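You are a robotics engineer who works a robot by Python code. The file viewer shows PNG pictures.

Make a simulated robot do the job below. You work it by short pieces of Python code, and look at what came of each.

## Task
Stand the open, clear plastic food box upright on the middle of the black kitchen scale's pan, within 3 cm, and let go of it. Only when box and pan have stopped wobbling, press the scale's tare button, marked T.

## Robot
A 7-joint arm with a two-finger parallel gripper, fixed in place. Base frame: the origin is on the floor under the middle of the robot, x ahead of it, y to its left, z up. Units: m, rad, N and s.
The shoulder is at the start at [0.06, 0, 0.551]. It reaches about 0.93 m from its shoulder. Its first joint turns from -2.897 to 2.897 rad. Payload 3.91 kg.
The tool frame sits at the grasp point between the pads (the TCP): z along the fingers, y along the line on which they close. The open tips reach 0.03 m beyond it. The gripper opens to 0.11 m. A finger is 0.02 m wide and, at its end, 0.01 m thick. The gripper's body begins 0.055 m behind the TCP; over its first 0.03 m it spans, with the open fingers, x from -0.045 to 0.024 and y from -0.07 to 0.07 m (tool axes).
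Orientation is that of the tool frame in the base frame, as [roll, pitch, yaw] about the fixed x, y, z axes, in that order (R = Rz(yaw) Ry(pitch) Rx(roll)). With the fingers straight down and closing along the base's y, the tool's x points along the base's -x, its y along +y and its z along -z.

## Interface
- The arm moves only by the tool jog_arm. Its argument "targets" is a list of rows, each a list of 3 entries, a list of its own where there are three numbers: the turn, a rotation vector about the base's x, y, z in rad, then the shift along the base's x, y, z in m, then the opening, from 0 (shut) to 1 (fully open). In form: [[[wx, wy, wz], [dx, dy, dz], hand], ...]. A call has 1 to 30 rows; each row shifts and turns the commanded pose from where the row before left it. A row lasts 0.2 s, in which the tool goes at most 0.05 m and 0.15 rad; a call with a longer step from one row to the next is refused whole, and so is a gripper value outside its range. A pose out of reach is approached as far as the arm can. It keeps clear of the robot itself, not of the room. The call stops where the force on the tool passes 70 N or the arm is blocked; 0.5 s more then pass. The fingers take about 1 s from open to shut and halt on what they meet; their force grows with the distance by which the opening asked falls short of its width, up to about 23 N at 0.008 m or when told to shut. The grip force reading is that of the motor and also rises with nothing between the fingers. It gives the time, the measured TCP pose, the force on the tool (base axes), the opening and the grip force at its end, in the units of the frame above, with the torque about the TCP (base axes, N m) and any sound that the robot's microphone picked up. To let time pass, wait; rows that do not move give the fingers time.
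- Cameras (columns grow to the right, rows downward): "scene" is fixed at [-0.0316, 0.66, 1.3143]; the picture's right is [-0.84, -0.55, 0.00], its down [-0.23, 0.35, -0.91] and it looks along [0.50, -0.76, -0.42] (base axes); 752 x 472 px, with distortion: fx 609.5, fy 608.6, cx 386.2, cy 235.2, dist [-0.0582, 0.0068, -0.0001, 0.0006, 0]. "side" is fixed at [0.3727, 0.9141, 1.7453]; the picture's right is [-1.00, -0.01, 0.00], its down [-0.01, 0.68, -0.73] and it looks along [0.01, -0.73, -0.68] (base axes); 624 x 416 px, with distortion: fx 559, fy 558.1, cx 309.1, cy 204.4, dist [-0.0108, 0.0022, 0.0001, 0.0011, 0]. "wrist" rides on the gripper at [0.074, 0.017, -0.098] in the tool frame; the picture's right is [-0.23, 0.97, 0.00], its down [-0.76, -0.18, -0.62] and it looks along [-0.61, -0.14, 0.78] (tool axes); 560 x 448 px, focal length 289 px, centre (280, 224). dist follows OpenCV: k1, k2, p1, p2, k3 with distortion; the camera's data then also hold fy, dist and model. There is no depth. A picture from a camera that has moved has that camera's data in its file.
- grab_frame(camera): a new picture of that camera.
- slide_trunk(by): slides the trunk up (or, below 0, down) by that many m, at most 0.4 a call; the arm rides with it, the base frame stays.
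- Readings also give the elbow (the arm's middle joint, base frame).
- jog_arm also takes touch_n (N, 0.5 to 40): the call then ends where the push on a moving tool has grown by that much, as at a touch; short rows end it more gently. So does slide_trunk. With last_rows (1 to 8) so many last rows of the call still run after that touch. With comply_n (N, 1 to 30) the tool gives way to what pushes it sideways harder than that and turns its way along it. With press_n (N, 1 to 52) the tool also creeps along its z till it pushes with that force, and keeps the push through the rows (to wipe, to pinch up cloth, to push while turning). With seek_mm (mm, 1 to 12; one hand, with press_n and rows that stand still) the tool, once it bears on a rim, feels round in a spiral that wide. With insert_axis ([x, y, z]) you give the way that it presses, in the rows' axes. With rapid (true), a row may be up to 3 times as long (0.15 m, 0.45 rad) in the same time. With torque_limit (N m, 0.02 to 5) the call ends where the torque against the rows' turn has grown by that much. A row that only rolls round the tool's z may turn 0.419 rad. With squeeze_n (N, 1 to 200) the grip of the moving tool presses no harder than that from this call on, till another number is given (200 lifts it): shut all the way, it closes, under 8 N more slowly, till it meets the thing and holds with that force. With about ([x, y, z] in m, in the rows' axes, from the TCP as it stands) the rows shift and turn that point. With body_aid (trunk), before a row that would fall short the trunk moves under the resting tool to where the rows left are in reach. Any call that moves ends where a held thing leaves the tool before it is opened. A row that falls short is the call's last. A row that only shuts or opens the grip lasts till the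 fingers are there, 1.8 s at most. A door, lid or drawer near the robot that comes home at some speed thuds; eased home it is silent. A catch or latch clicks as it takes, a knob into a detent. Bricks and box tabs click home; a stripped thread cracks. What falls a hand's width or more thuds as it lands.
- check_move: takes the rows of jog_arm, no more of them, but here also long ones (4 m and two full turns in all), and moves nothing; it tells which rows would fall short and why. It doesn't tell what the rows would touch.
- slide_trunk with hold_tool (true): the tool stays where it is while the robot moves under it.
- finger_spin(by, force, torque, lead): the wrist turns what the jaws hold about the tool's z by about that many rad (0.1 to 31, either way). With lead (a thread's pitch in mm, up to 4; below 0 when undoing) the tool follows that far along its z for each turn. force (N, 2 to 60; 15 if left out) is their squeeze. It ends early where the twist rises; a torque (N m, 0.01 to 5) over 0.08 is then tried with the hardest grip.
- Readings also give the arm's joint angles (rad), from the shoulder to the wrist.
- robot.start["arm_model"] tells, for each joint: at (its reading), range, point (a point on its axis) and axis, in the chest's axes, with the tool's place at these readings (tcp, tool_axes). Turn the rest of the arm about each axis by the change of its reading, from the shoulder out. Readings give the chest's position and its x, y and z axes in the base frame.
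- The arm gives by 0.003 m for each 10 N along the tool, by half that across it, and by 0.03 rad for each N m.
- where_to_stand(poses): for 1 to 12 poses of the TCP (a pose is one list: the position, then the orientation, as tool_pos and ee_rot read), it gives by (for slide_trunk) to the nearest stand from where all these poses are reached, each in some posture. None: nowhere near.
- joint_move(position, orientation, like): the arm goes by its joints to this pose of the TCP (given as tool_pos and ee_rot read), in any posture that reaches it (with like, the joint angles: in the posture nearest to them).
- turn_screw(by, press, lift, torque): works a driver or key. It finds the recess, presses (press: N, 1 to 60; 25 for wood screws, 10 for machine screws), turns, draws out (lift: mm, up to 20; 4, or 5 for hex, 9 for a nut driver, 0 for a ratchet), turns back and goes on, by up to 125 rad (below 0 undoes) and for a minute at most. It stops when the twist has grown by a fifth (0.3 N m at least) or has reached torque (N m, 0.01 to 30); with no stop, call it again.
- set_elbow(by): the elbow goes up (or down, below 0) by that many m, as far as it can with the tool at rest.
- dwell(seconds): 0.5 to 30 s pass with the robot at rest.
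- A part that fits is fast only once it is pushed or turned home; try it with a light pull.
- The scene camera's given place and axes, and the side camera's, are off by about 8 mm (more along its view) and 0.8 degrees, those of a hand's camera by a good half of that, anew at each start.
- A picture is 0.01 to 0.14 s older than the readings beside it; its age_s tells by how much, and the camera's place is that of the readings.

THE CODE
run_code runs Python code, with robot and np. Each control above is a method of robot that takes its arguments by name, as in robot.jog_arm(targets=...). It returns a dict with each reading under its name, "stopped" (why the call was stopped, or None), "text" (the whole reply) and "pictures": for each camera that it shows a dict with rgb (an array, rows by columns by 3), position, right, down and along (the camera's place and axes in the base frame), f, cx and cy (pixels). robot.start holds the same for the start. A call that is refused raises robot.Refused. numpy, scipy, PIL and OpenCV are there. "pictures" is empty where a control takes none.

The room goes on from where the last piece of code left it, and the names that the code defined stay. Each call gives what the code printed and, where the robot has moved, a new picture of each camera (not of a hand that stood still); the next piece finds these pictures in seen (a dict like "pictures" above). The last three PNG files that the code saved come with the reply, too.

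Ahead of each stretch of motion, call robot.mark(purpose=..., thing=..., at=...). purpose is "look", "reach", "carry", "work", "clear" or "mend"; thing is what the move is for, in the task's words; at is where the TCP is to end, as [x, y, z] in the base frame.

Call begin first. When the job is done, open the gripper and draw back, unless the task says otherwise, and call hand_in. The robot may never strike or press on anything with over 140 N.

Request:
begin()

```text
The code runs in /workdir/runs/start0.
t: 0.0
tool_pos: [0.3528, -0.4185, 0.8306]
ee_rot: [3.141, -0.001, 3.141]
ft_force: [0.1, -0.1, 0.5]
torque: [0.02, -0.04, -0.03]
opening: 0.1098
grip_force: 0.1
joint angles: [0.78, 0.494, -0.405, 0.693, 0.206, 1.981, -1.059]
elbow: [0.1945, -0.1553, 0.8652]
trunk travel left (down, up): [-0.106, 0.084]
chest position: [0.0011, -0.0006, 0.5512]
chest axes: [[1.0, 0.0, -0.0014], [0.0, 1.0, 0.0012], [0.0014, -0.0012, 1.0]]
at 0 s; pictures: scene, wrist, side
```

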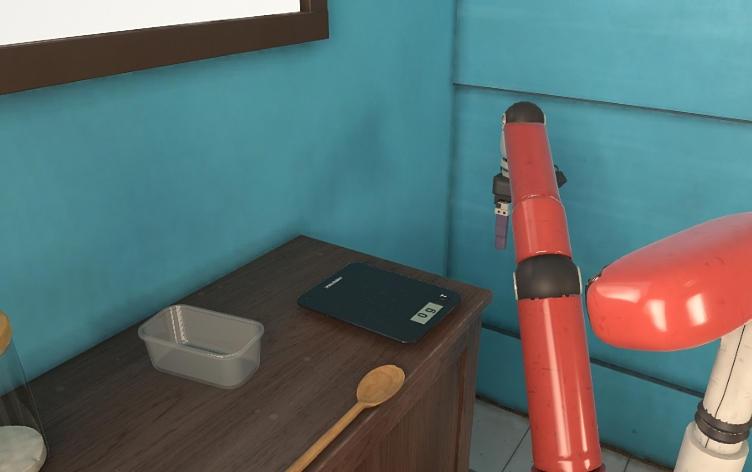

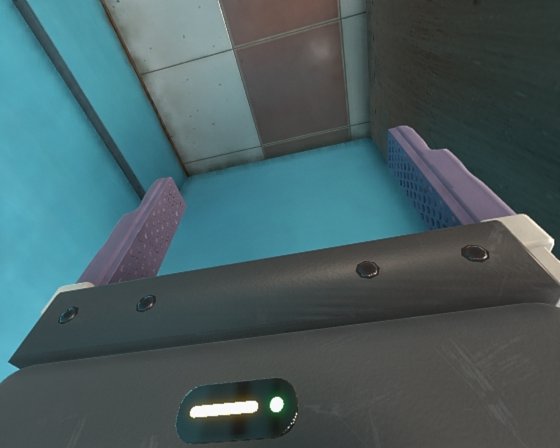

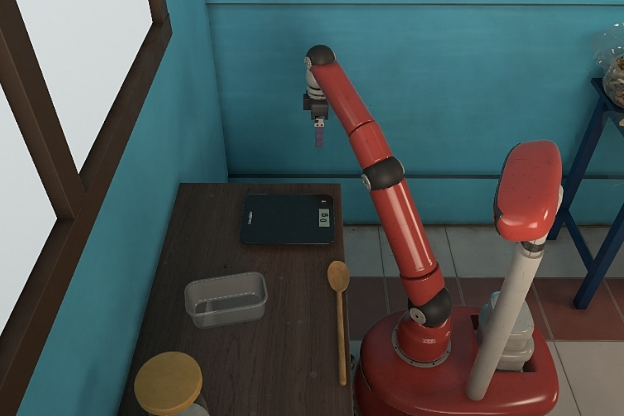

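```python
from PIL import Image
import cv2
print(robot.start.keys())
for k,v in robot.start.items():
    if k!='pictures': print(k,v)
P=robot.start['pictures']
for c,p in P.items():
    print(c,{k:v for k,v in p.items() if k!='rgb'})
def crop(p,box,s,name):
    im=Image.fromarray(np.asarray(p['rgb']).astype(np.uint8)).crop(box)
    im=im.resize((im.width*s,im.height*s),Image.BICUBIC); im.save(name)
crop(P['scene'],(120,280,290,410),6,'a.png')
crop(P['scene'],(280,230,500,360),5,'b.png')
crop(P['side'],(165,170,365,345),5,'c.png')
```

```text
dict_keys(['stopped', 'text', 't', 'tool_pos', 'ee_rot', 'ft_force', 'torque', 'opening', 'grip_force', 'joint angles', 'elbow', 'trunk travel left (down, up)', 'chest position', 'chest axes', 'pictures', 'arm_model'])
stopped None
text t: 0.0
tool_pos: [0.3528, -0.4185, 0.8306]
ee_rot: [3.141, -0.001, 3.141]
ft_force: [0.1, -0.1, 0.5]
torque: [0.02, -0.04, -0.03]
opening: 0.1098
grip_force: 0.1
joint angles: [0.78, 0.494, -0.405, 0.693, 0.206, 1.981, -1.059]
elbow: [0.1945, -0.1553, 0.8652]
trunk travel left (down, up): [-0.106, 0.084]
chest position: [0.0011, -0.0006, 0.5512]
chest axes: [[1.0, 0.0, -0.0014], [0.0, 1.0, 0.0012], [0.0014, -0.0012, 1.0]]
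t 0.0
tool_pos [0.3528, -0.4185, 0.8306]
ee_rot [3.141, -0.001, 3.141]
ft_force [0.1, -0.1, 0.5]
torque [0.02, -0.04, -0.03]
opening 0.1098
grip_force 0.1
joint angles [0.78, 0.494, -0.405, 0.693, 0.206, 1.981, -1.059]
elbow [0.1945, -0.1553, 0.8652]
trunk travel left (down, up) [-0.106, 0.084]
chest position [0.0011, -0.0006, 0.5512]
chest axes [[1.0, 0.0, -0.0014], [0.0, 1.0, 0.0012], [0.0014, -0.0012, 1.0]]
arm_model {'at': [0.78051, 0.49358, -0.40544, 0.69255, 0.2056, 1.98182, -1.05854], 'range': [[-2.86234, 2.86234], [-1.46608, 2.05949], [-2.56563, 2.56563], [0.03491, 2.56563], [-2.86234, 2.86234], [-2.00713, 2.00713], [-3.00197, 3.00197]], 'point': [[0.0595, 0.0005, -0.1672], [0.0592, 0.0007, 0.0003], [0.0969, -0.0366, 0.0993], [0.1962, -0.156, 0.3139], [0.2452, -0.2275, 0.3924], [0.3506, -0.4152, 0.4867], [0.3507, -0.4153, 0.4167]], 'axis': [[0.0014, -0.0012, -1.0], [0.7036, 0.7106, 0.0001], [0.3354, -0.3322, 0.8816], [0.8937, 0.4083, -0.1861], [0.4485, -0.7986, 0.4014], [0.8717, 0.49, 0.0009], [0.0018, -0.0014, -1.0]], 'slides': [False, False, False, False, False, False, False], 'tcp': [0.3509, -0.4155, 0.2817], 'tool_axes': [[-1.0, 0.0001, -0.0018], [0.0001, 1.0, -0.0014], [0.0018, -0.0014, -1.0]]}
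scene {'position': array([-0.0316,  0.66  ,  1.3143]), 'right': array([-0.8372, -0.5469,  0.    ]), 'down': array([-0.2306,  0.3529, -0.9068]), 'along': array([ 0.4959, -0.7592, -0.4216]), 'f': 609.5, 'cx': 386.2, 'cy': 235.2, 'fy': 608.6, 'dist': array([-0.0582,  0.0068, -0.0001,  0.0006,  0.    ]), 'model': 'radial', 'age_s': 0.103}
wrist {'position': array([ 0.278 , -0.4002,  0.9299]), 'right': array([2.279e-01, 9.737e-01, 1.000e-04]), 'down': array([ 0.7632, -0.1786,  0.6211]), 'along': array([ 0.6048, -0.1416, -0.7838]), 'f': 288.7, 'cx': 280.0, 'cy': 224.0, 'age_s': 0.103}
side {'position': array([0.3727, 0.9141, 1.7453]), 'right': array([-1.    , -0.0085,  0.    ]), 'down': array([-0.0058,  0.678 , -0.735 ]), 'along': array([ 0.0063, -0.735 , -0.678 ]), 'f': 559.0, 'cx': 309.1, 'cy': 204.4, 'fy': 558.1, 'dist': array([-0.0108,  0.0022,  0.0001,  0.0011,  0.    ]), 'model': 'radial', 'age_s': 0.07}
at 0 s; pictures: a.png, b.png, c.png
```

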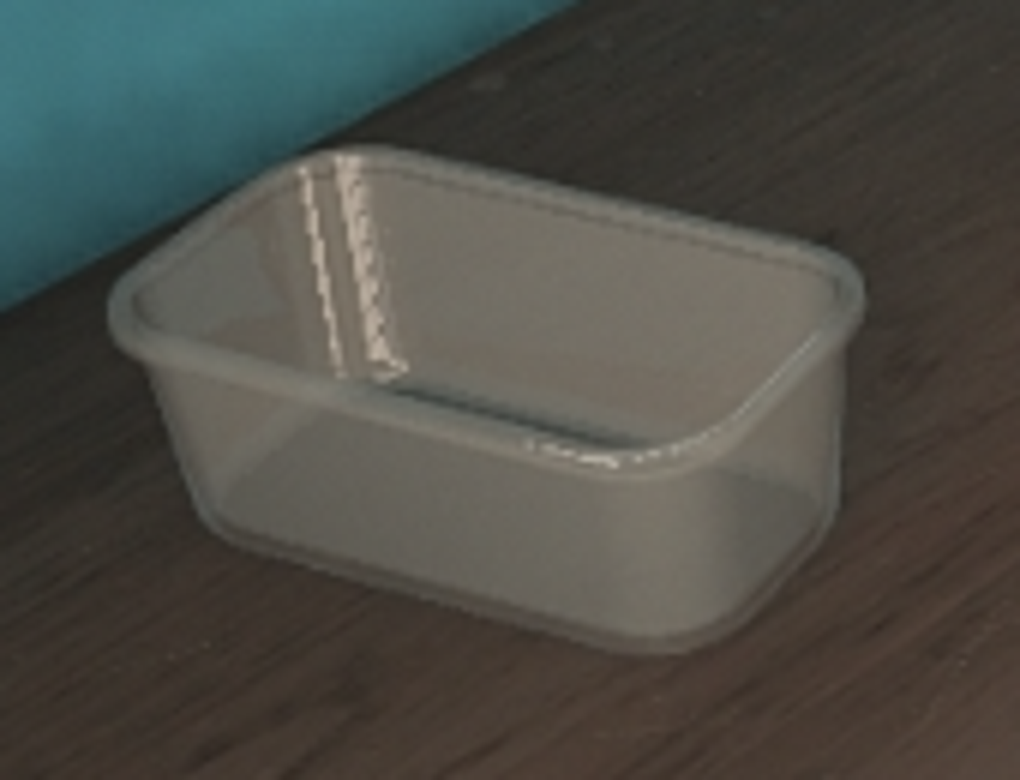

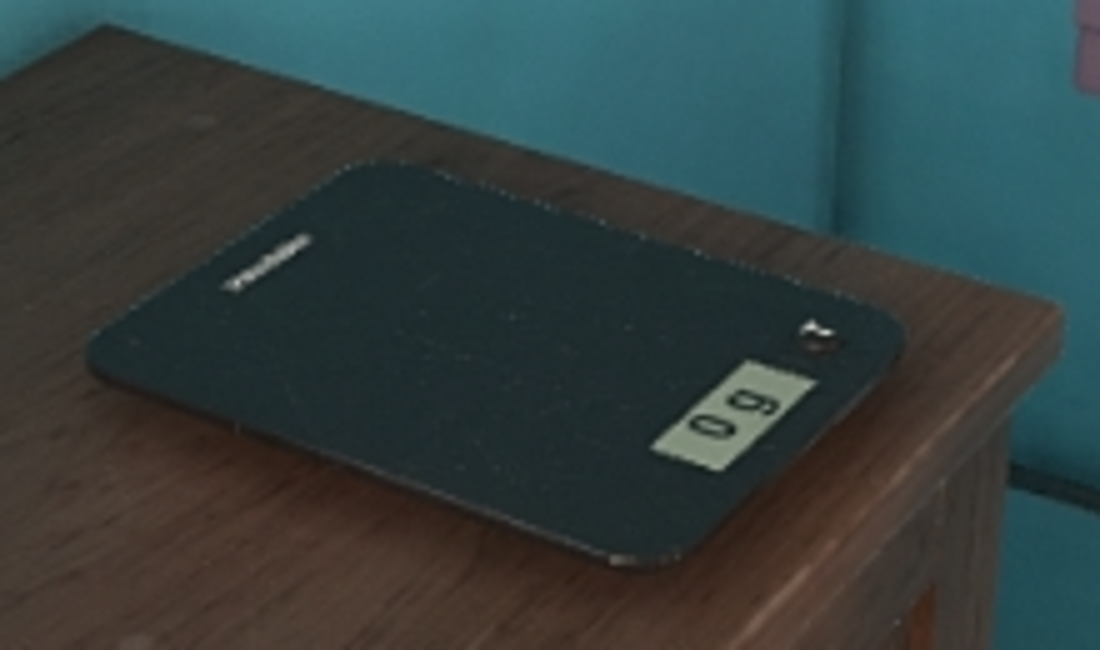

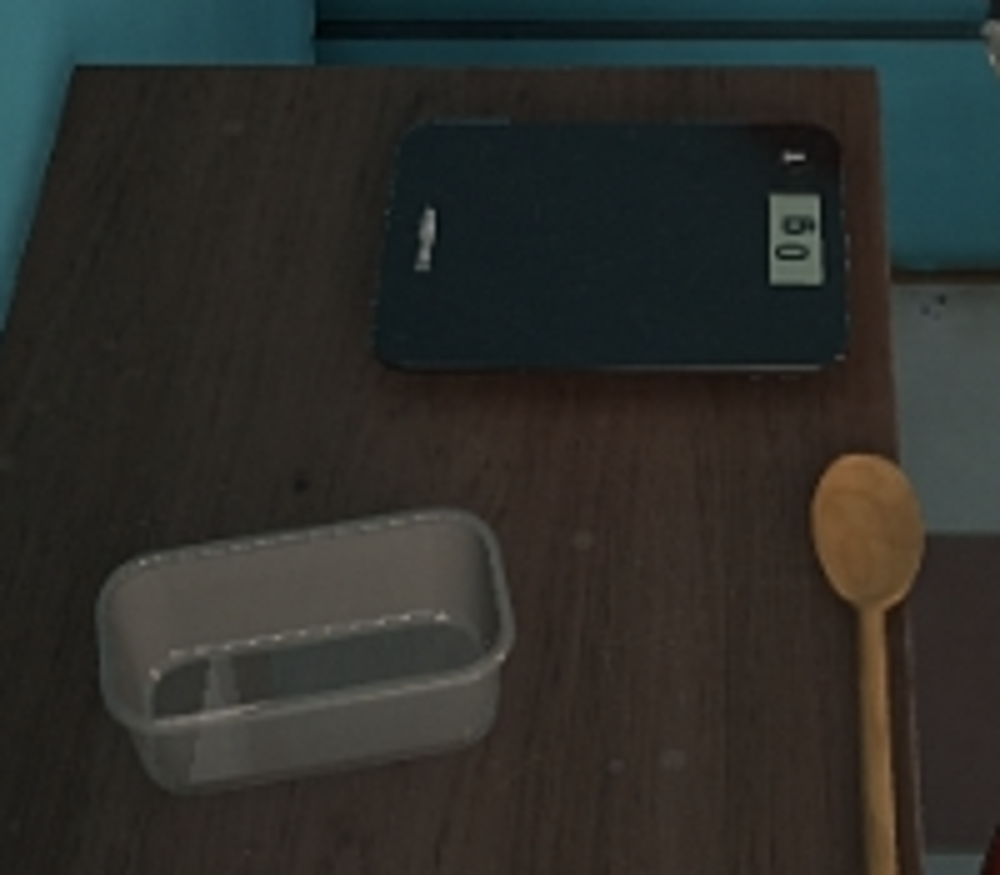

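```python
def ray(p,u,v):
    fy=p.get('fy',p['f'])
    K=np.array([[p['f'],0,p['cx']],[0,fy,p['cy']],[0,0,1.]])
    d=np.array(p.get('dist',np.zeros(5)),float)
    x,y=cv2.undistortPoints(np.array([[[u,v]]],float),K,d)[0,0]
    r=x*np.array(p['right'])+y*np.array(p['down'])+np.array(p['along'])
    return np.array(p['position']),r/np.linalg.norm(r)
def proj(p,X):
    X=np.atleast_2d(X).astype(float)-p['position']
    c=np.stack([X@p['right'],X@p['down'],X@p['along']],1)
    fy=p.get('fy',p['f'])
    K=np.array([[p['f'],0,p['cx']],[0,fy,p['cy']],[0,0,1.]])
    d=np.array(p.get('dist',np.zeros(5)),float)
    return cv2.projectPoints(c,np.zeros(3),np.zeros(3),K,d)[0][:,0]
def tri(*rs):
    A=np.zeros((3,3));b=np.zeros(3)
    for o,r in rs:
        M=np.eye(3)-np.outer(r,r);A+=M;b+=M@o
    X=np.linalg.solve(A,b)
    return X,[np.linalg.norm(np.cross(X-o,r)) for o,r in rs]
def onz(p,u,v,z):
    o,r=ray(p,u,v);return o+r*(z-o[2])/r[2]
np.set_printoptions(precision=4,suppress=True)
A=lambda x,y:(120+(x+.5)/6-.5,280+(y+.5)/6-.5)
B=lambda x,y:(280+(x+.5)/5-.5,230+(y+.5)/5-.5)
C=lambda x,y:(165+(x+.5)/5-.5,170+(y+.5)/5-.5)
pairs={'cornerfar':(B(105,24),C(76,66)),'cornernear':(B(1062,303),C(877,67)),'T':(B(817,328),C(794,157)),
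'd1':(B(748,361),C(770,194)),'d2':(B(817,379),C(820,194)),'d3':(B(722,471),C(824,284)),'d4':(B(651,449),C(771,284)),
'logo':(B(267,263),C(426,239)),'spoon':((381,384),C(867,530))}
for k,(a,b) in pairs.items():
    print(k,*tri(ray(P['scene'],*a),ray(P['side'],*b)))
for c in ['scene','side']:
    print(c,proj(P[c],[[0.3528,-0.4185+0.06,0.8006],[0.3528,-0.4185-0.06,0.8006]]))
def avg(c,n=6):
    ims=[]
    for i in range(n):
        r=robot.grab_frame(camera=c); p=r['pictures'][c]; ims.append(np.asarray(p['rgb'],float))
    p=dict(p);p['rgb']=np.mean(ims,0);return p
S=avg('scene');D=avg('side')
crop(S,(470,160,570,270),8,'a.png')
crop(D,(280,70,360,160),10,'b.png')
crop(S,(400,275,470,335),14,'c.png')
```

```text
cornerfar [ 0.7182 -0.179   0.8035] [np.float64(0.005325895139332567), np.float64(0.0053258951393326415)]
cornernear [ 0.3039 -0.1847  0.8019] [np.float64(0.004664221833469496), np.float64(0.00466422183346948)]
T [ 0.3479 -0.0905  0.8245] [np.float64(0.004392862961598564), np.float64(0.004392862961598388)]
d1 [ 0.3597 -0.0678  0.8204] [np.float64(0.004808259101018183), np.float64(0.004808259101018142)]
d2 [ 0.3355 -0.0675  0.8215] [np.float64(0.004273110802589365), np.float64(0.004273110802589443)]
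d3 [ 0.3345 -0.0065  0.8214] [np.float64(0.003998577478973333), np.float64(0.003998577478973506)]
d4 [ 0.3592 -0.0073  0.8201] [np.float64(0.004194732776654304), np.float64(0.004194732776654148)]
logo [ 0.5226 -0.0329  0.8222] [np.float64(0.004991829162671722), np.float64(0.0049918291626718765)]
spoon [0.3177 0.1337 0.8117] [np.float64(0.003618515092612323), np.float64(0.003618515092612401)]
scene [[507.4023 244.3309]
 [529.9892 223.4591]]
side [[320.0031 144.7793]
 [319.7736 120.6651]]
at 0 s; pictures: a.png, b.png, c.png
```

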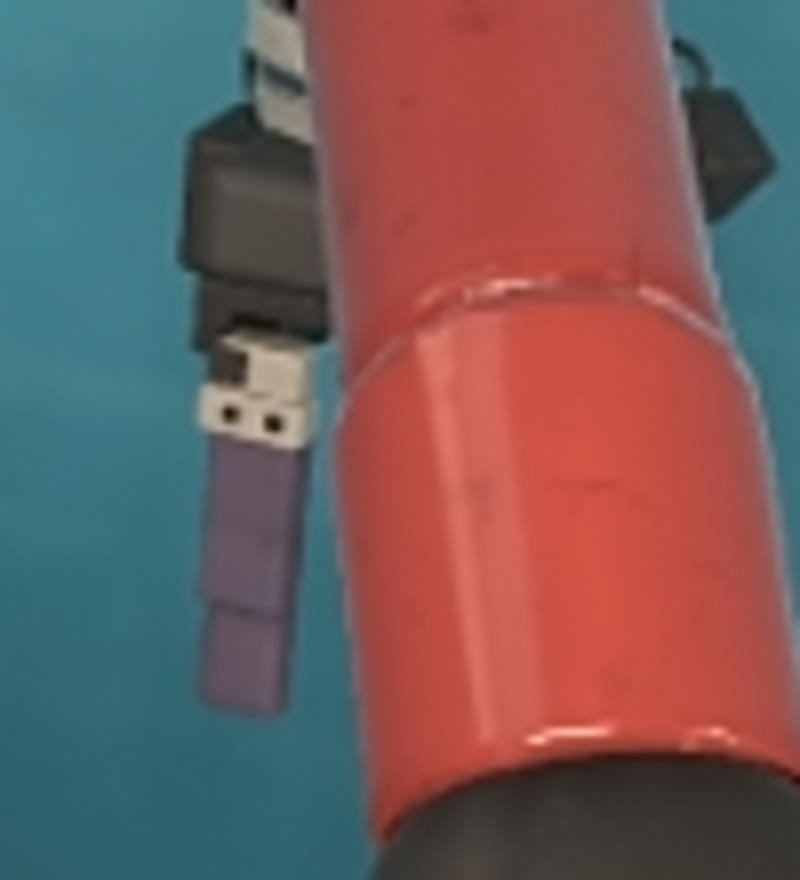

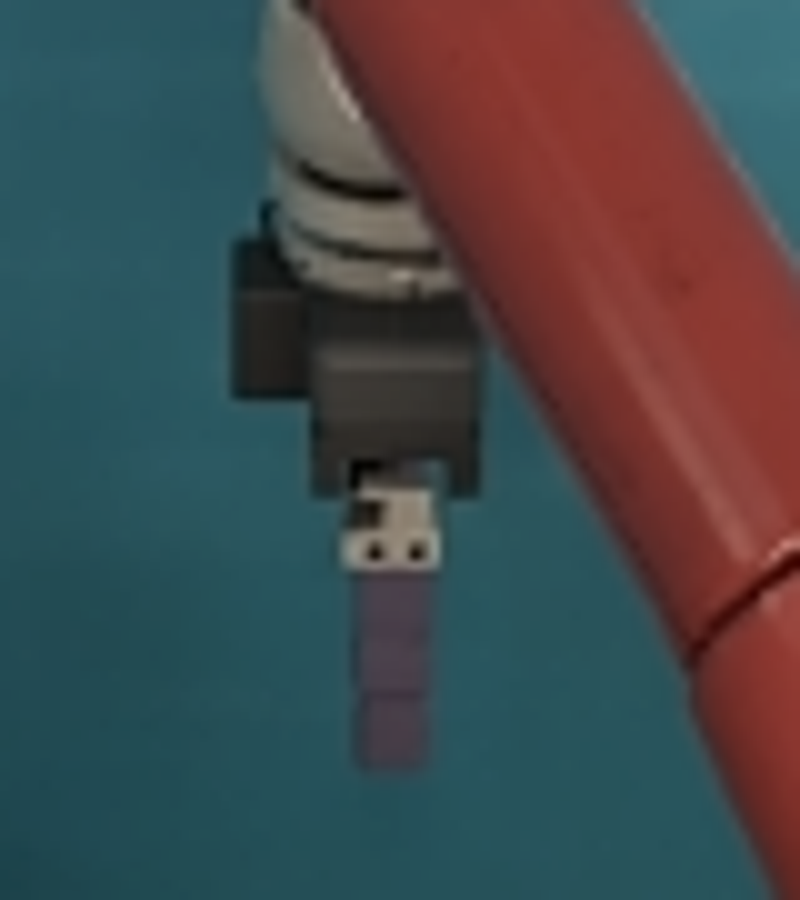

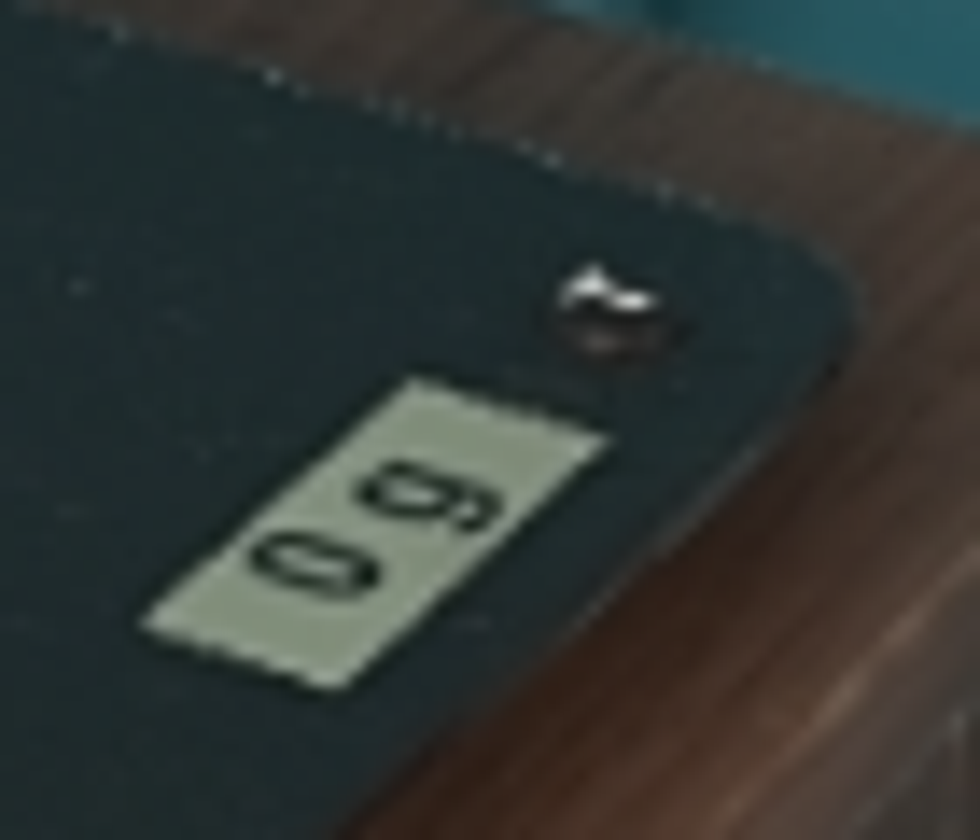

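```python
from scipy.spatial.transform import Rotation as Rot
from scipy.optimize import least_squares
def adj(p,x):
    q=dict(p);R=Rot.from_rotvec(x[:3]).as_matrix()
    for k in ['right','down','along']: q[k]=R@np.array(p[k])
    q['position']=np.array(p['position'])+x[3:6];return q
known=[('scene',[0.3528,-0.4185+0.065,0.8006],(499.8,248.8)),('side',[0.3528,-0.4185+0.065,0.8006],(318.8,146.5))]
def res(x):
    cs={'scene':adj(P['scene'],x[:6]),'side':adj(P['side'],x[6:12])}
    r=list(x[:3]/0.008)+list(x[3:6]/0.006)+list(x[6:9]/0.008)+list(x[9:12]/0.006)
    Xs={}
    for k,(a,b) in pairs.items():
        X,_=tri(ray(cs['scene'],*a),ray(cs['side'],*b));Xs[k]=X
        s=1.5 if k=='spoon' else 0.4
        r+=list((proj(cs['scene'],X)[0]-a)/s)+list((proj(cs['side'],X)[0]-b)/s)
    r.append((Xs['cornerfar'][2]-Xs['cornernear'][2])/0.002)
    for c,X,uv in known: r+=list((proj(cs[c],X)[0]-uv)/0.7)
    res.X=Xs
    return np.array(r)
sol=least_squares(res,np.zeros(12),x_scale=0.01,diff_step=None);print(sol.x,sol.cost);res(sol.x)
for k,v in res.X.items():print(k,v)
cs={'scene':adj(S,sol.x[:6]),'side':adj(D,sol.x[6:])}
def sd(X,cx,cy,yaw,a,b,r):
    d=np.atleast_2d(X)[:,:2]-[cx,cy];c,s=np.cos(yaw),np.sin(yaw)
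    q=np.abs(np.stack([d@[c,s],d@[-s,c]],1))-[a-r,b-r]
    return np.linalg.norm(np.maximum(q,0),axis=1)+np.minimum(q.max(1),0)-r
rimA=[(108,310),(125,275),(200,213),(290,158),(350,143),(410,150),(600,195),(800,243),(850,265),(866,298),(850,330),(770,408),(700,463),(630,478),(560,470),(350,412),(160,362),(118,340)]
rimC=[(97,615),(108,578),(145,556),(300,530),(440,508),(480,518),(500,555),(515,625),(503,660),(460,682),(300,710),(170,731),(125,725),(102,690)]
botA=[(215,535),(300,568),(450,607),(600,645),(660,655),(720,635),(800,560),(835,510)]
botC=[(165,790),(190,795),(300,776),(450,750),(485,738)]
def f(x):
    r=[]
    for c,pts,F in [('scene',rimA,A),('side',rimC,C)]:
        r+=list(sd(np.array([onz(cs[c],*F(*p),x[6]) for p in pts]),*x[:6]))
    for c,pts,F in [('scene',botA,A),('side',botC,C)]:
        r+=list(sd(np.array([onz(cs[c],*F(*p),x[7]) for p in pts]),*x[:3],x[3]-x[8],x[4]-x[8],x[9]))
    return np.array(r)*1000
sb=least_squares(f,[0.55,0.18,0.2,0.08,0.05,0.02,0.86,0.80,0.01,0.015],x_scale=0.01);print('box',sb.x,np.std(sb.fun))
panB=[(87,352),(110,325),(230,245),(345,170),(385,160),(430,168),(650,237),(860,300),(900,325),(903,355),(800,455),(700,548),(650,563),(600,555),(350,463),(110,377)]
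panC=[(405,135),(440,120),(620,121),(800,123),(835,140),(845,240),(848,340),(815,367),(600,367),(410,366),(376,340),(385,240)]
def g(x):
    r=[]
    for c,pts,F in [('scene',panB,B),('side',panC,C)]:
        r+=list(sd(np.array([onz(cs[c],*F(*p),x[6]) for p in pts]),*x[:6]))
    return np.array(r)*1000
sp=least_squares(g,[0.43,-0.03,0,0.11,0.08,0.02,0.82],x_scale=0.01);print('pan',sp.x,np.std(sp.fun))
print('jar lid',[onz(cs['side'],168,381,z) for z in (0.95,1.0,1.05)])
print([onz(cs['scene'],10,330,z) for z in (0.9,0.95,1.0,1.05)])
```

```text
[-0.0054  0.0011 -0.0067 -0.0023 -0.0024  0.0019 -0.0009  0.0017 -0.0007
 -0.0007  0.0001  0.0004] 1.501290813602413
cornerfar [ 0.7155 -0.1903  0.8024]
cornernear [ 0.2987 -0.1933  0.8023]
T [ 0.3433 -0.0988  0.8247]
d1 [ 0.3552 -0.076   0.8204]
d2 [ 0.3309 -0.0756  0.8216]
d3 [ 0.33   -0.0143  0.8213]
d4 [ 0.3549 -0.0152  0.82  ]
logo [ 0.5191 -0.0419  0.8216]
spoon [0.3138 0.1266 0.8111]
box [0.5421 0.2179 0.2093 0.0817 0.0459 0.0253 0.8631 0.8062 0.0107 0.0191] 1.0014560590343136
pan [ 0.429  -0.0461  0.      0.1107  0.0851  0.0226  0.8189] 1.1247142505237522
jar lid [array([0.5953, 0.4611, 0.95  ]), array([0.5812, 0.4895, 1.    ]), array([0.5672, 0.518 , 1.05  ])]
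[array([0.6917, 0.388 , 0.9   ]), array([0.6045, 0.4204, 0.95  ]), array([0.5173, 0.4527, 1.    ]), array([0.4302, 0.4851, 1.05  ])]
at 0 s; pictures: none, as the robot has not moved
```

```python
R0=Rot.from_matrix(np.diag([-1.,1,-1]))
def ori(yaw,tilt): return Rot.from_euler('z',yaw)*Rot.from_euler('y',-tilt)*R0
def pose(p,R): return list(map(float,p))+list(map(float,R.as_euler('xyz')))
for t in (0,0.2,0.3):
    ps=[pose([0.542-0.08*np.sin(t),0.218,0.94],ori(0.21,t)),pose([0.542,0.218,0.86],ori(0.21,t)),pose([0.542,0.218,0.92],ori(0.21,t)),pose([0.44,-0.046,0.96],ori(0,t)),pose([0.343,-0.099,0.85],ori(0,0))]
    try: print(t,robot.where_to_stand(poses=ps)['text'])
    except Exception as e: print(t,e)
```

```text
0 by: None
0.2 by: None
0.3 by: None
at 0 s; pictures: scene, wrist, side
```

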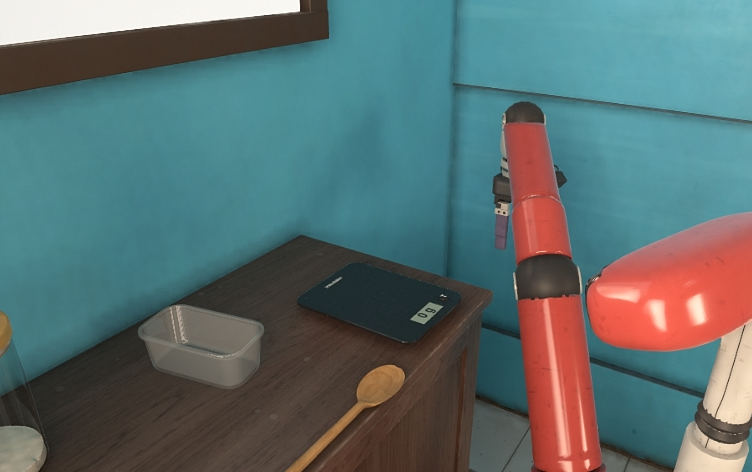

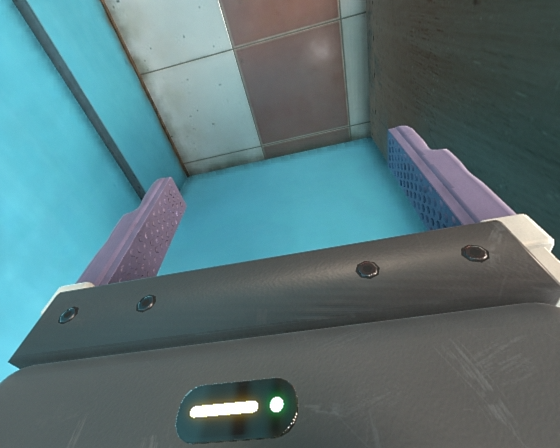

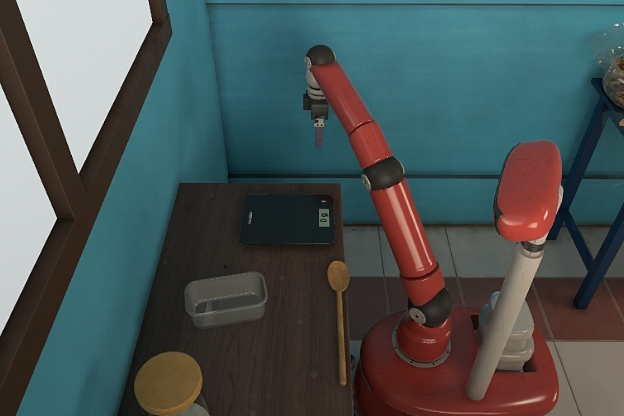

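```python
M=robot.start['arm_model']
def fk(q,chest=(0.0011,-0.0006,0.5512),pts=False):
    R=np.eye(3);t=np.zeros(3);ps=[]
    for i in range(7):
        a=np.array(M['axis'][i]);a/=np.linalg.norm(a);p=np.array(M['point'][i])
        ps.append(R@p+t+chest)
        Ri=Rot.from_rotvec(a*(q[i]-M['at'][i])).as_matrix()
        t=R@(p-Ri@p)+t;R=R@Ri
    X=R@np.array(M['tcp'])+t+chest;Rt=R@np.array(M['tool_axes']).T
    return (X,Rt,np.array(ps)) if pts else (X,Rt)
rg=np.array(M['range'])
def ik(p,R,dz=0.08,q0=None):
    q0=np.array(M['at']) if q0 is None else q0
    ch=np.array([0.0011,-0.0006,0.5512+dz])
    def r(q):
        X,Rt=fk(q,ch);return np.r_[(X-p)*1000,(Rot.from_matrix(Rt)*R.inv()).as_rotvec()*300,(q-q0)*0.1,q[5]*0.5]
    s=least_squares(r,np.clip(q0,rg[:,0]+1e-3,rg[:,1]-1e-3),bounds=(rg[:,0],rg[:,1]));return s.x,np.linalg.norm(s.fun[:6]),fk(s.x,ch,True)[2][3]
for name,p,yaw in [('pre',[0.52,0.213,0.93],.21),('grasp',[0.542,0.218,0.86],.21),('lift',[0.542,0.218,0.91],.21),('mid',[0.44,-0.046,0.92],0),('place',[0.44,-0.046,0.88],0),('btn',[0.343,-0.099,0.85],0),('btnpre',[0.33,-0.099,0.89],0)]:
    for t in (0,0.2,0.35,0.5,0.65):
        q,e,el=ik(np.array(p),ori(yaw,t))
        print(name,t,q.round(2),round(e,1),el.round(2),robot.where_to_stand(poses=[pose(p,ori(yaw,t))])['text'])
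```

```text
pre 0 [-0.43  0.48  0.    0.64 -0.    2.01  0.22] 6.5 [0.25 0.09 0.95] by: None
pre 0.2 [-0.51  0.33 -0.09  0.88 -0.01  1.74  0.21] 0.0 [0.2  0.07 0.97] by: None
pre 0.35 [-0.54  0.22 -0.1   1.07 -0.06  1.51  0.23] 0.0 [0.16 0.06 0.99] by: None
pre 0.5 [-0.48  0.12  0.    1.24 -0.13  1.3   0.28] 0.0 [0.13 0.04 1.  ] by: None
pre 0.65 [-0.24  0.04  0.28  1.39 -0.21  1.1   0.34] 0.0 [0.11 0.02 1.  ] by: 0.0
grasp 0 [-0.44  0.46 -0.03  0.88  0.01  1.8   0.21] 0.0 [0.24 0.08 0.95] by: None
grasp 0.2 [-0.49  0.32 -0.07  1.12 -0.02  1.51  0.21] 0.0 [0.2  0.07 0.98] by: None
grasp 0.35 [-0.52  0.22 -0.08  1.28 -0.06  1.31  0.24] 0.0 [0.16 0.06 0.99] by: 0.0
grasp 0.5 [-0.49  0.14 -0.02  1.42 -0.13  1.1   0.29] 0.0 [0.14 0.04 1.  ] by: 0.0
grasp 0.65 [-0.34  0.06  0.16  1.56 -0.23  0.9   0.37] 0.0 [0.12 0.03 1.  ] by: 0.0
lift 0 [-0.42  0.56  0.    0.57 -0.    2.01  0.22] 3.8 [0.27 0.09 0.93] by: None
lift 0.2 [-0.49  0.38 -0.09  0.87 -0.    1.7   0.2 ] 0.0 [0.21 0.08 0.97] by: None
lift 0.35 [-0.54  0.26 -0.12  1.07 -0.04  1.47  0.22] 0.0 [0.18 0.07 0.98] by: None
lift 0.5 [-0.54  0.17 -0.09  1.24 -0.11  1.25  0.26] 0.0 [0.15 0.05 0.99] by: None
lift 0.65 [-0.41  0.08  0.09  1.39 -0.2   1.05  0.33] 0.0 [0.12 0.03 1.  ] by: 0.0
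mid 0 [ 0.19  0.05  0.08  1.27 -0.    1.82 -0.12] 0.0 [ 0.12 -0.01  1.  ] by: None
mid 0.2 [ 0.27 -0.06  0.12  1.41  0.04  1.6  -0.14] 0.0 [0.07 0.   1.01] by: 0.0
mid 0.35 [ 0.21 -0.15  0.05  1.52  0.06  1.42 -0.16] 0.0 [0.04 0.01 1.01] by: 0.0
mid 0.5 [ 0.15 -0.23 -0.01  1.63  0.08  1.25 -0.17] 0.0 [0.01 0.01 1.  ] by: 0.0
mid 0.65 [ 0.11 -0.31 -0.04  1.75  0.1   1.06 -0.18] 0.0 [-0.02  0.01  1.  ] by: 0.0
place 0 [ 0.23  0.02  0.11  1.43 -0.    1.69 -0.12] 0.0 [ 0.1  -0.01  1.01] by: 0.0
place 0.2 [ 0.27 -0.09  0.12  1.56  0.04  1.48 -0.15] 0.0 [0.06 0.   1.01] by: 0.0
place 0.35 [ 0.21 -0.18  0.05  1.67  0.07  1.31 -0.17] 0.0 [0.03 0.01 1.01] by: 0.0
place 0.5 [ 0.16 -0.25 -0.01  1.77  0.08  1.13 -0.18] 0.0 [0.   0.01 1.  ] by: 0.0
place 0.65 [ 0.12 -0.33 -0.04  1.88  0.11  0.95 -0.2 ] 0.0 [-0.02  0.01  1.  ] by: 0.0
btn 0 [ 0.43 -0.22  0.07  1.76  0.02  1.61 -0.36] 0.0 [0.02 0.02 1.01] by: 0.0
btn 0.2 [ 0.29 -0.32 -0.07  1.85  0.05  1.42 -0.36] 0.0 [-0.02  0.02  1.  ] by: 0.0
btn 0.35 [ 0.2  -0.4  -0.15  1.93  0.06  1.28 -0.35] 0.0 [-0.05  0.02  0.99] by: 0.0
btn 0.5 [ 0.14 -0.48 -0.2   2.01  0.08  1.13 -0.36] 0.0 [-0.08  0.01  0.98] by: 0.0
btn 0.65 [ 0.1  -0.56 -0.24  2.1   0.09  0.98 -0.37] 0.0 [-0.11  0.01  0.97] by: 0.0
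btnpre 0 [ 0.45 -0.23  0.07  1.65  0.02  1.72 -0.38] 0.0 [0.02 0.02 1.  ] by: 0.0
btnpre 0.2 [ 0.28 -0.33 -0.08  1.74  0.04  1.55 -0.36] 0.0 [-0.02  0.02  1.  ] by: 0.0
btnpre 0.35 [ 0.2  -0.41 -0.15  1.82  0.06  1.4  -0.35] 0.0 [-0.05  0.02  0.99] by: 0.0
btnpre 0.5 [ 0.14 -0.49 -0.2   1.9   0.07  1.25 -0.34] 0.0 [-0.08  0.01  0.98] by: 0.0
btnpre 0.65 [ 0.1  -0.58 -0.23  1.99  0.08  1.1  -0.35] 0.0 [-0.11  0.01  0.97] by: 0.0
at 0 s; pictures: scene, wrist, side
```

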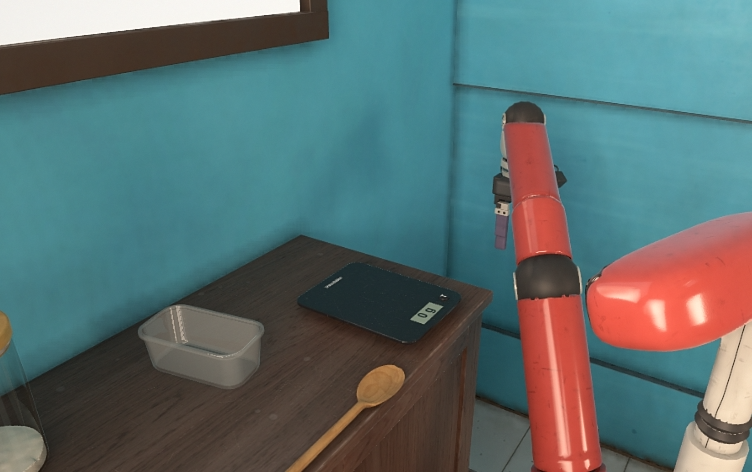

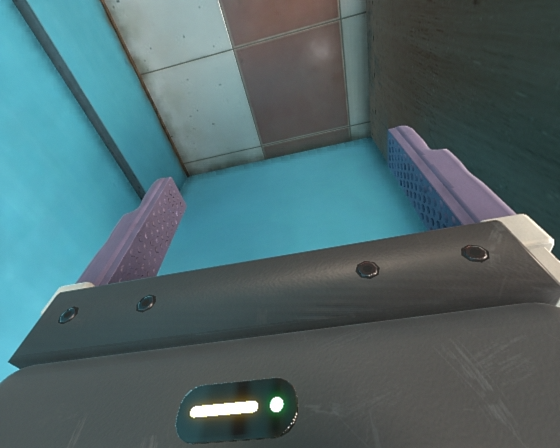

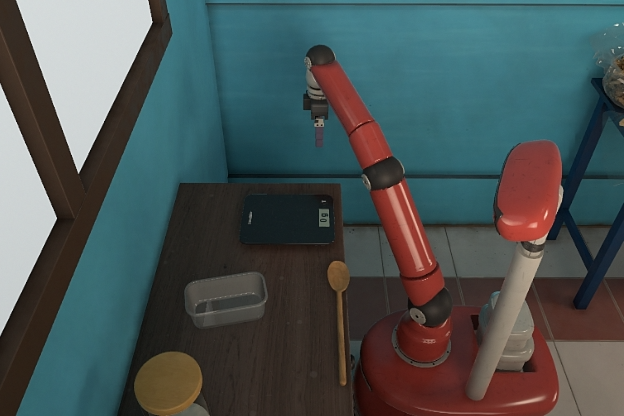

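```python
from scipy.interpolate import CubicSpline,PchipInterpolator
from scipy.spatial.transform import Slerp
def cur(r): return np.array(r['tool_pos']),Rot.from_euler('xyz',r['ee_rot'])
def path(pts,Ra,Rb,n,h0,h1=None,ease=True):
    pts=np.array(pts,float);d=np.r_[0,np.cumsum(np.linalg.norm(np.diff(pts,axis=0),axis=1))];d/=d[-1]
    sp_=PchipInterpolator(d,pts);u=np.linspace(0,1,n+1);s=(1-np.cos(np.pi*u))/2 if ease else u
    w=(Rb*Ra.inv()).as_rotvec();h1=h0 if h1 is None else h1
    return [[(w*(s[i+1]-s[i])).tolist(),(sp_(s[i+1])-sp_(s[i])).tolist(),float(h0+(h1-h0)*s[i+1])] for i in range(n)]
TILT=0.35;Rg=ori(0.209,TILT);G=np.array([0.542,0.218,0.860])
pre=G-0.07*Rg.as_matrix()[:,2];print(pre)
robot.mark(purpose='reach',thing='clear plastic food box',at=pre.tolist())
r=robot.slide_trunk(by=0.07);print(r['text'])
p,R=cur(r)
rows=path([p,[0.44,-0.12,0.93],pre],R,Rg,24,1.0)
c=robot.check_move(targets=rows);print(c['text'])
```

```text
[0.5185 0.213  0.9258]
t: 1.4
tool_pos: [0.3542, -0.4174, 0.9001]
ee_rot: [3.141, -0.001, 3.141]
ft_force: [0.2, 0.1, -0.1]
torque: [0.01, 0.02, 0.0]
opening: 0.1098
grip_force: 0.1
joint angles: [0.784, 0.494, -0.398, 0.693, 0.202, 1.983, -1.058]
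elbow: [0.1937, -0.1593, 0.9358]
trunk travel left (down, up): [-0.176, 0.014]
chest position: [0.0011, -0.0003, 0.6212]
chest axes: [[1.0, 0.0, -0.0014], [0.0, 1.0, 0.0013], [0.0014, -0.0013, 1.0]]
every row is in reach
at 1 s; pictures: scene, wrist, side
```

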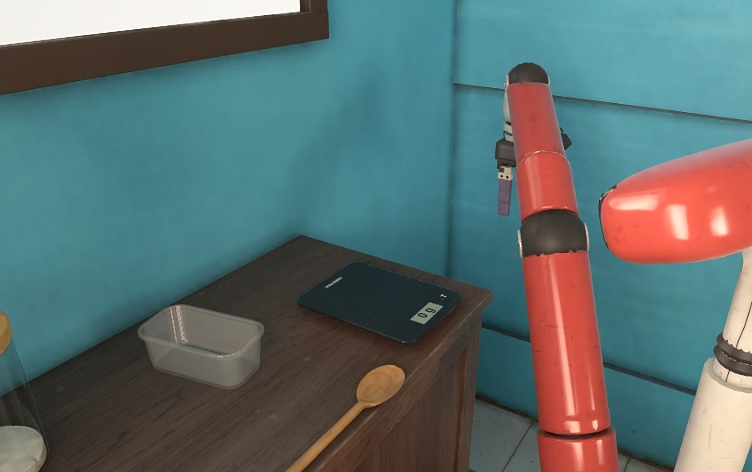

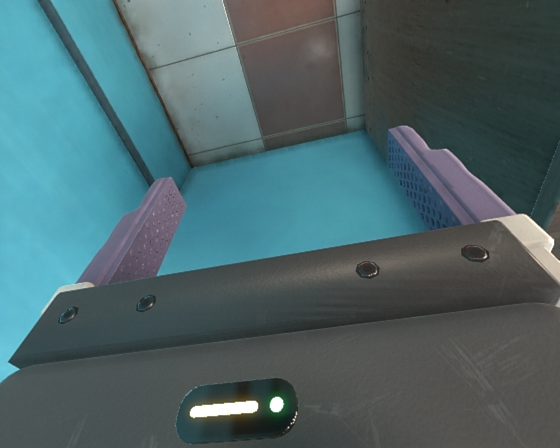

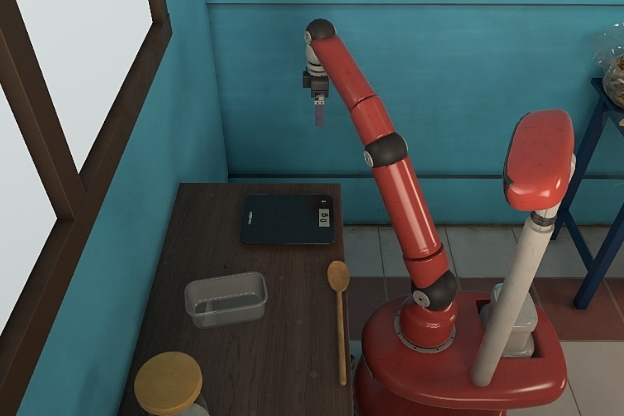

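```python
log=[(r,dict(seen))]
r=robot.jog_arm(targets=rows);print(r['text'])
```

```text
t: 7.2
tool_pos: [0.5164, 0.2122, 0.9269]
ee_rot: [-3.14, 0.35, -2.935]
ft_force: [0.3, 0.5, -0.9]
torque: [0.0, -0.02, 0.02]
opening: 0.1098
grip_force: 0.1
joint angles: [-0.295, 0.216, 0.241, 1.049, -0.161, 1.546, 0.293]
elbow: [0.167, 0.0416, 0.9777]
joints allow a turn about the tool's z of: [2.793, -3.316]
trunk travel left (down, up): [-0.176, 0.014]
chest position: [0.0008, 0.0018, 0.6209]
chest axes: [[1.0, 0.0, -0.0015], [0.0, 1.0, -0.0019], [0.0015, 0.0019, 1.0]]
at 7 s; pictures: scene, wrist, side
```

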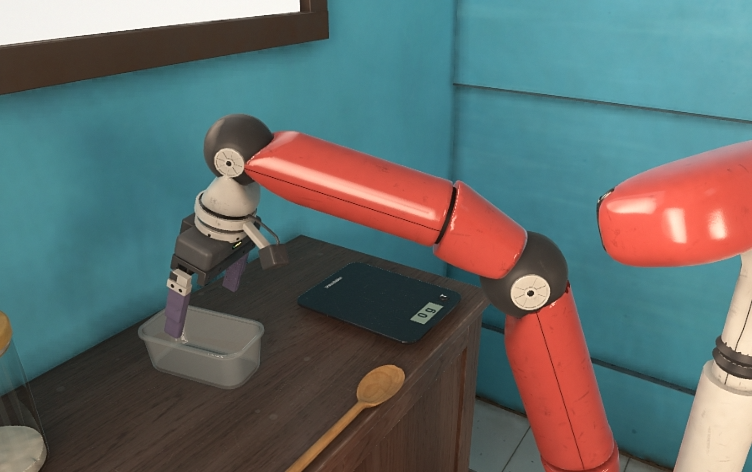

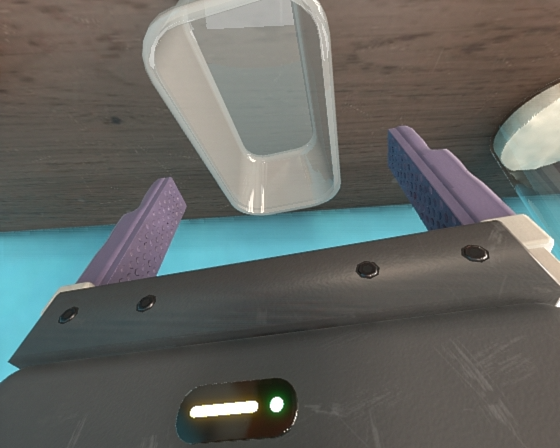

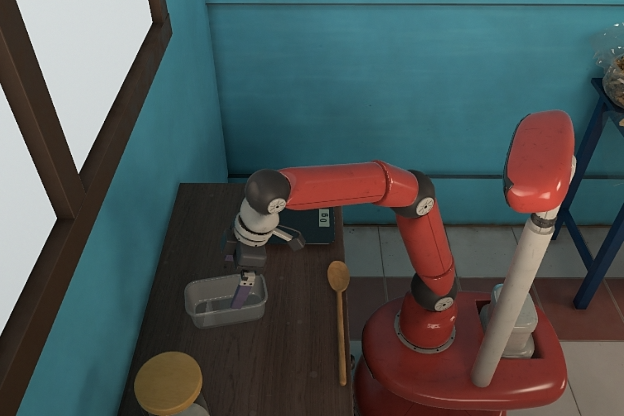

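```python
log.append((r,dict(seen)))
W=seen['wrist'];W1=W;r1=r
def outline(cx,cy,yaw,a,b,rr,z):
    o=[]
    for k,(sx,sy) in enumerate([(1,1),(-1,1),(-1,-1),(1,-1)]):
        for t in np.linspace(0,np.pi/2,8)+k*np.pi/2: o.append([sx*(a-rr)+rr*np.cos(t),sy*(b-rr)+rr*np.sin(t),0])
    return Rot.from_euler('z',yaw).apply(o)+[cx,cy,z]
def over(p,polys,box,s,name):
    im=Image.fromarray(np.asarray(p['rgb']).astype(np.uint8)).crop(box);im=np.array(im.resize((im.width*s,im.height*s),Image.BICUBIC))
    for X in polys:
        uv=(proj(p,X)+.5-box[:2])*s-.5
        cv2.polylines(im,[np.round(uv).astype(np.int32)],True,(0,255,0),1)
    Image.fromarray(im).save(name)
def tips(r):
    p,R=cur(r);h=r['opening']/2
    return [R.apply([[.01,s*h,.03],[-.01,s*h,.03],[-.01,s*(h+.01),.03],[.01,s*(h+.01),.03]])+p for s in (1,-1)]
polys=[outline(*sb.x[:7])]+tips(r)
over(W,polys,(120,0,460,260),3,'a.png')
S1=avg('scene');D1=avg('side')
over(adj(S1,sol.x[:6]),polys,(120,250,290,400),6,'b.png')
over(adj(D1,sol.x[6:]),polys,(175,245,285,335),9,'c.png')
```

```text
at 7 s; pictures: a.png, b.png, c.png
```

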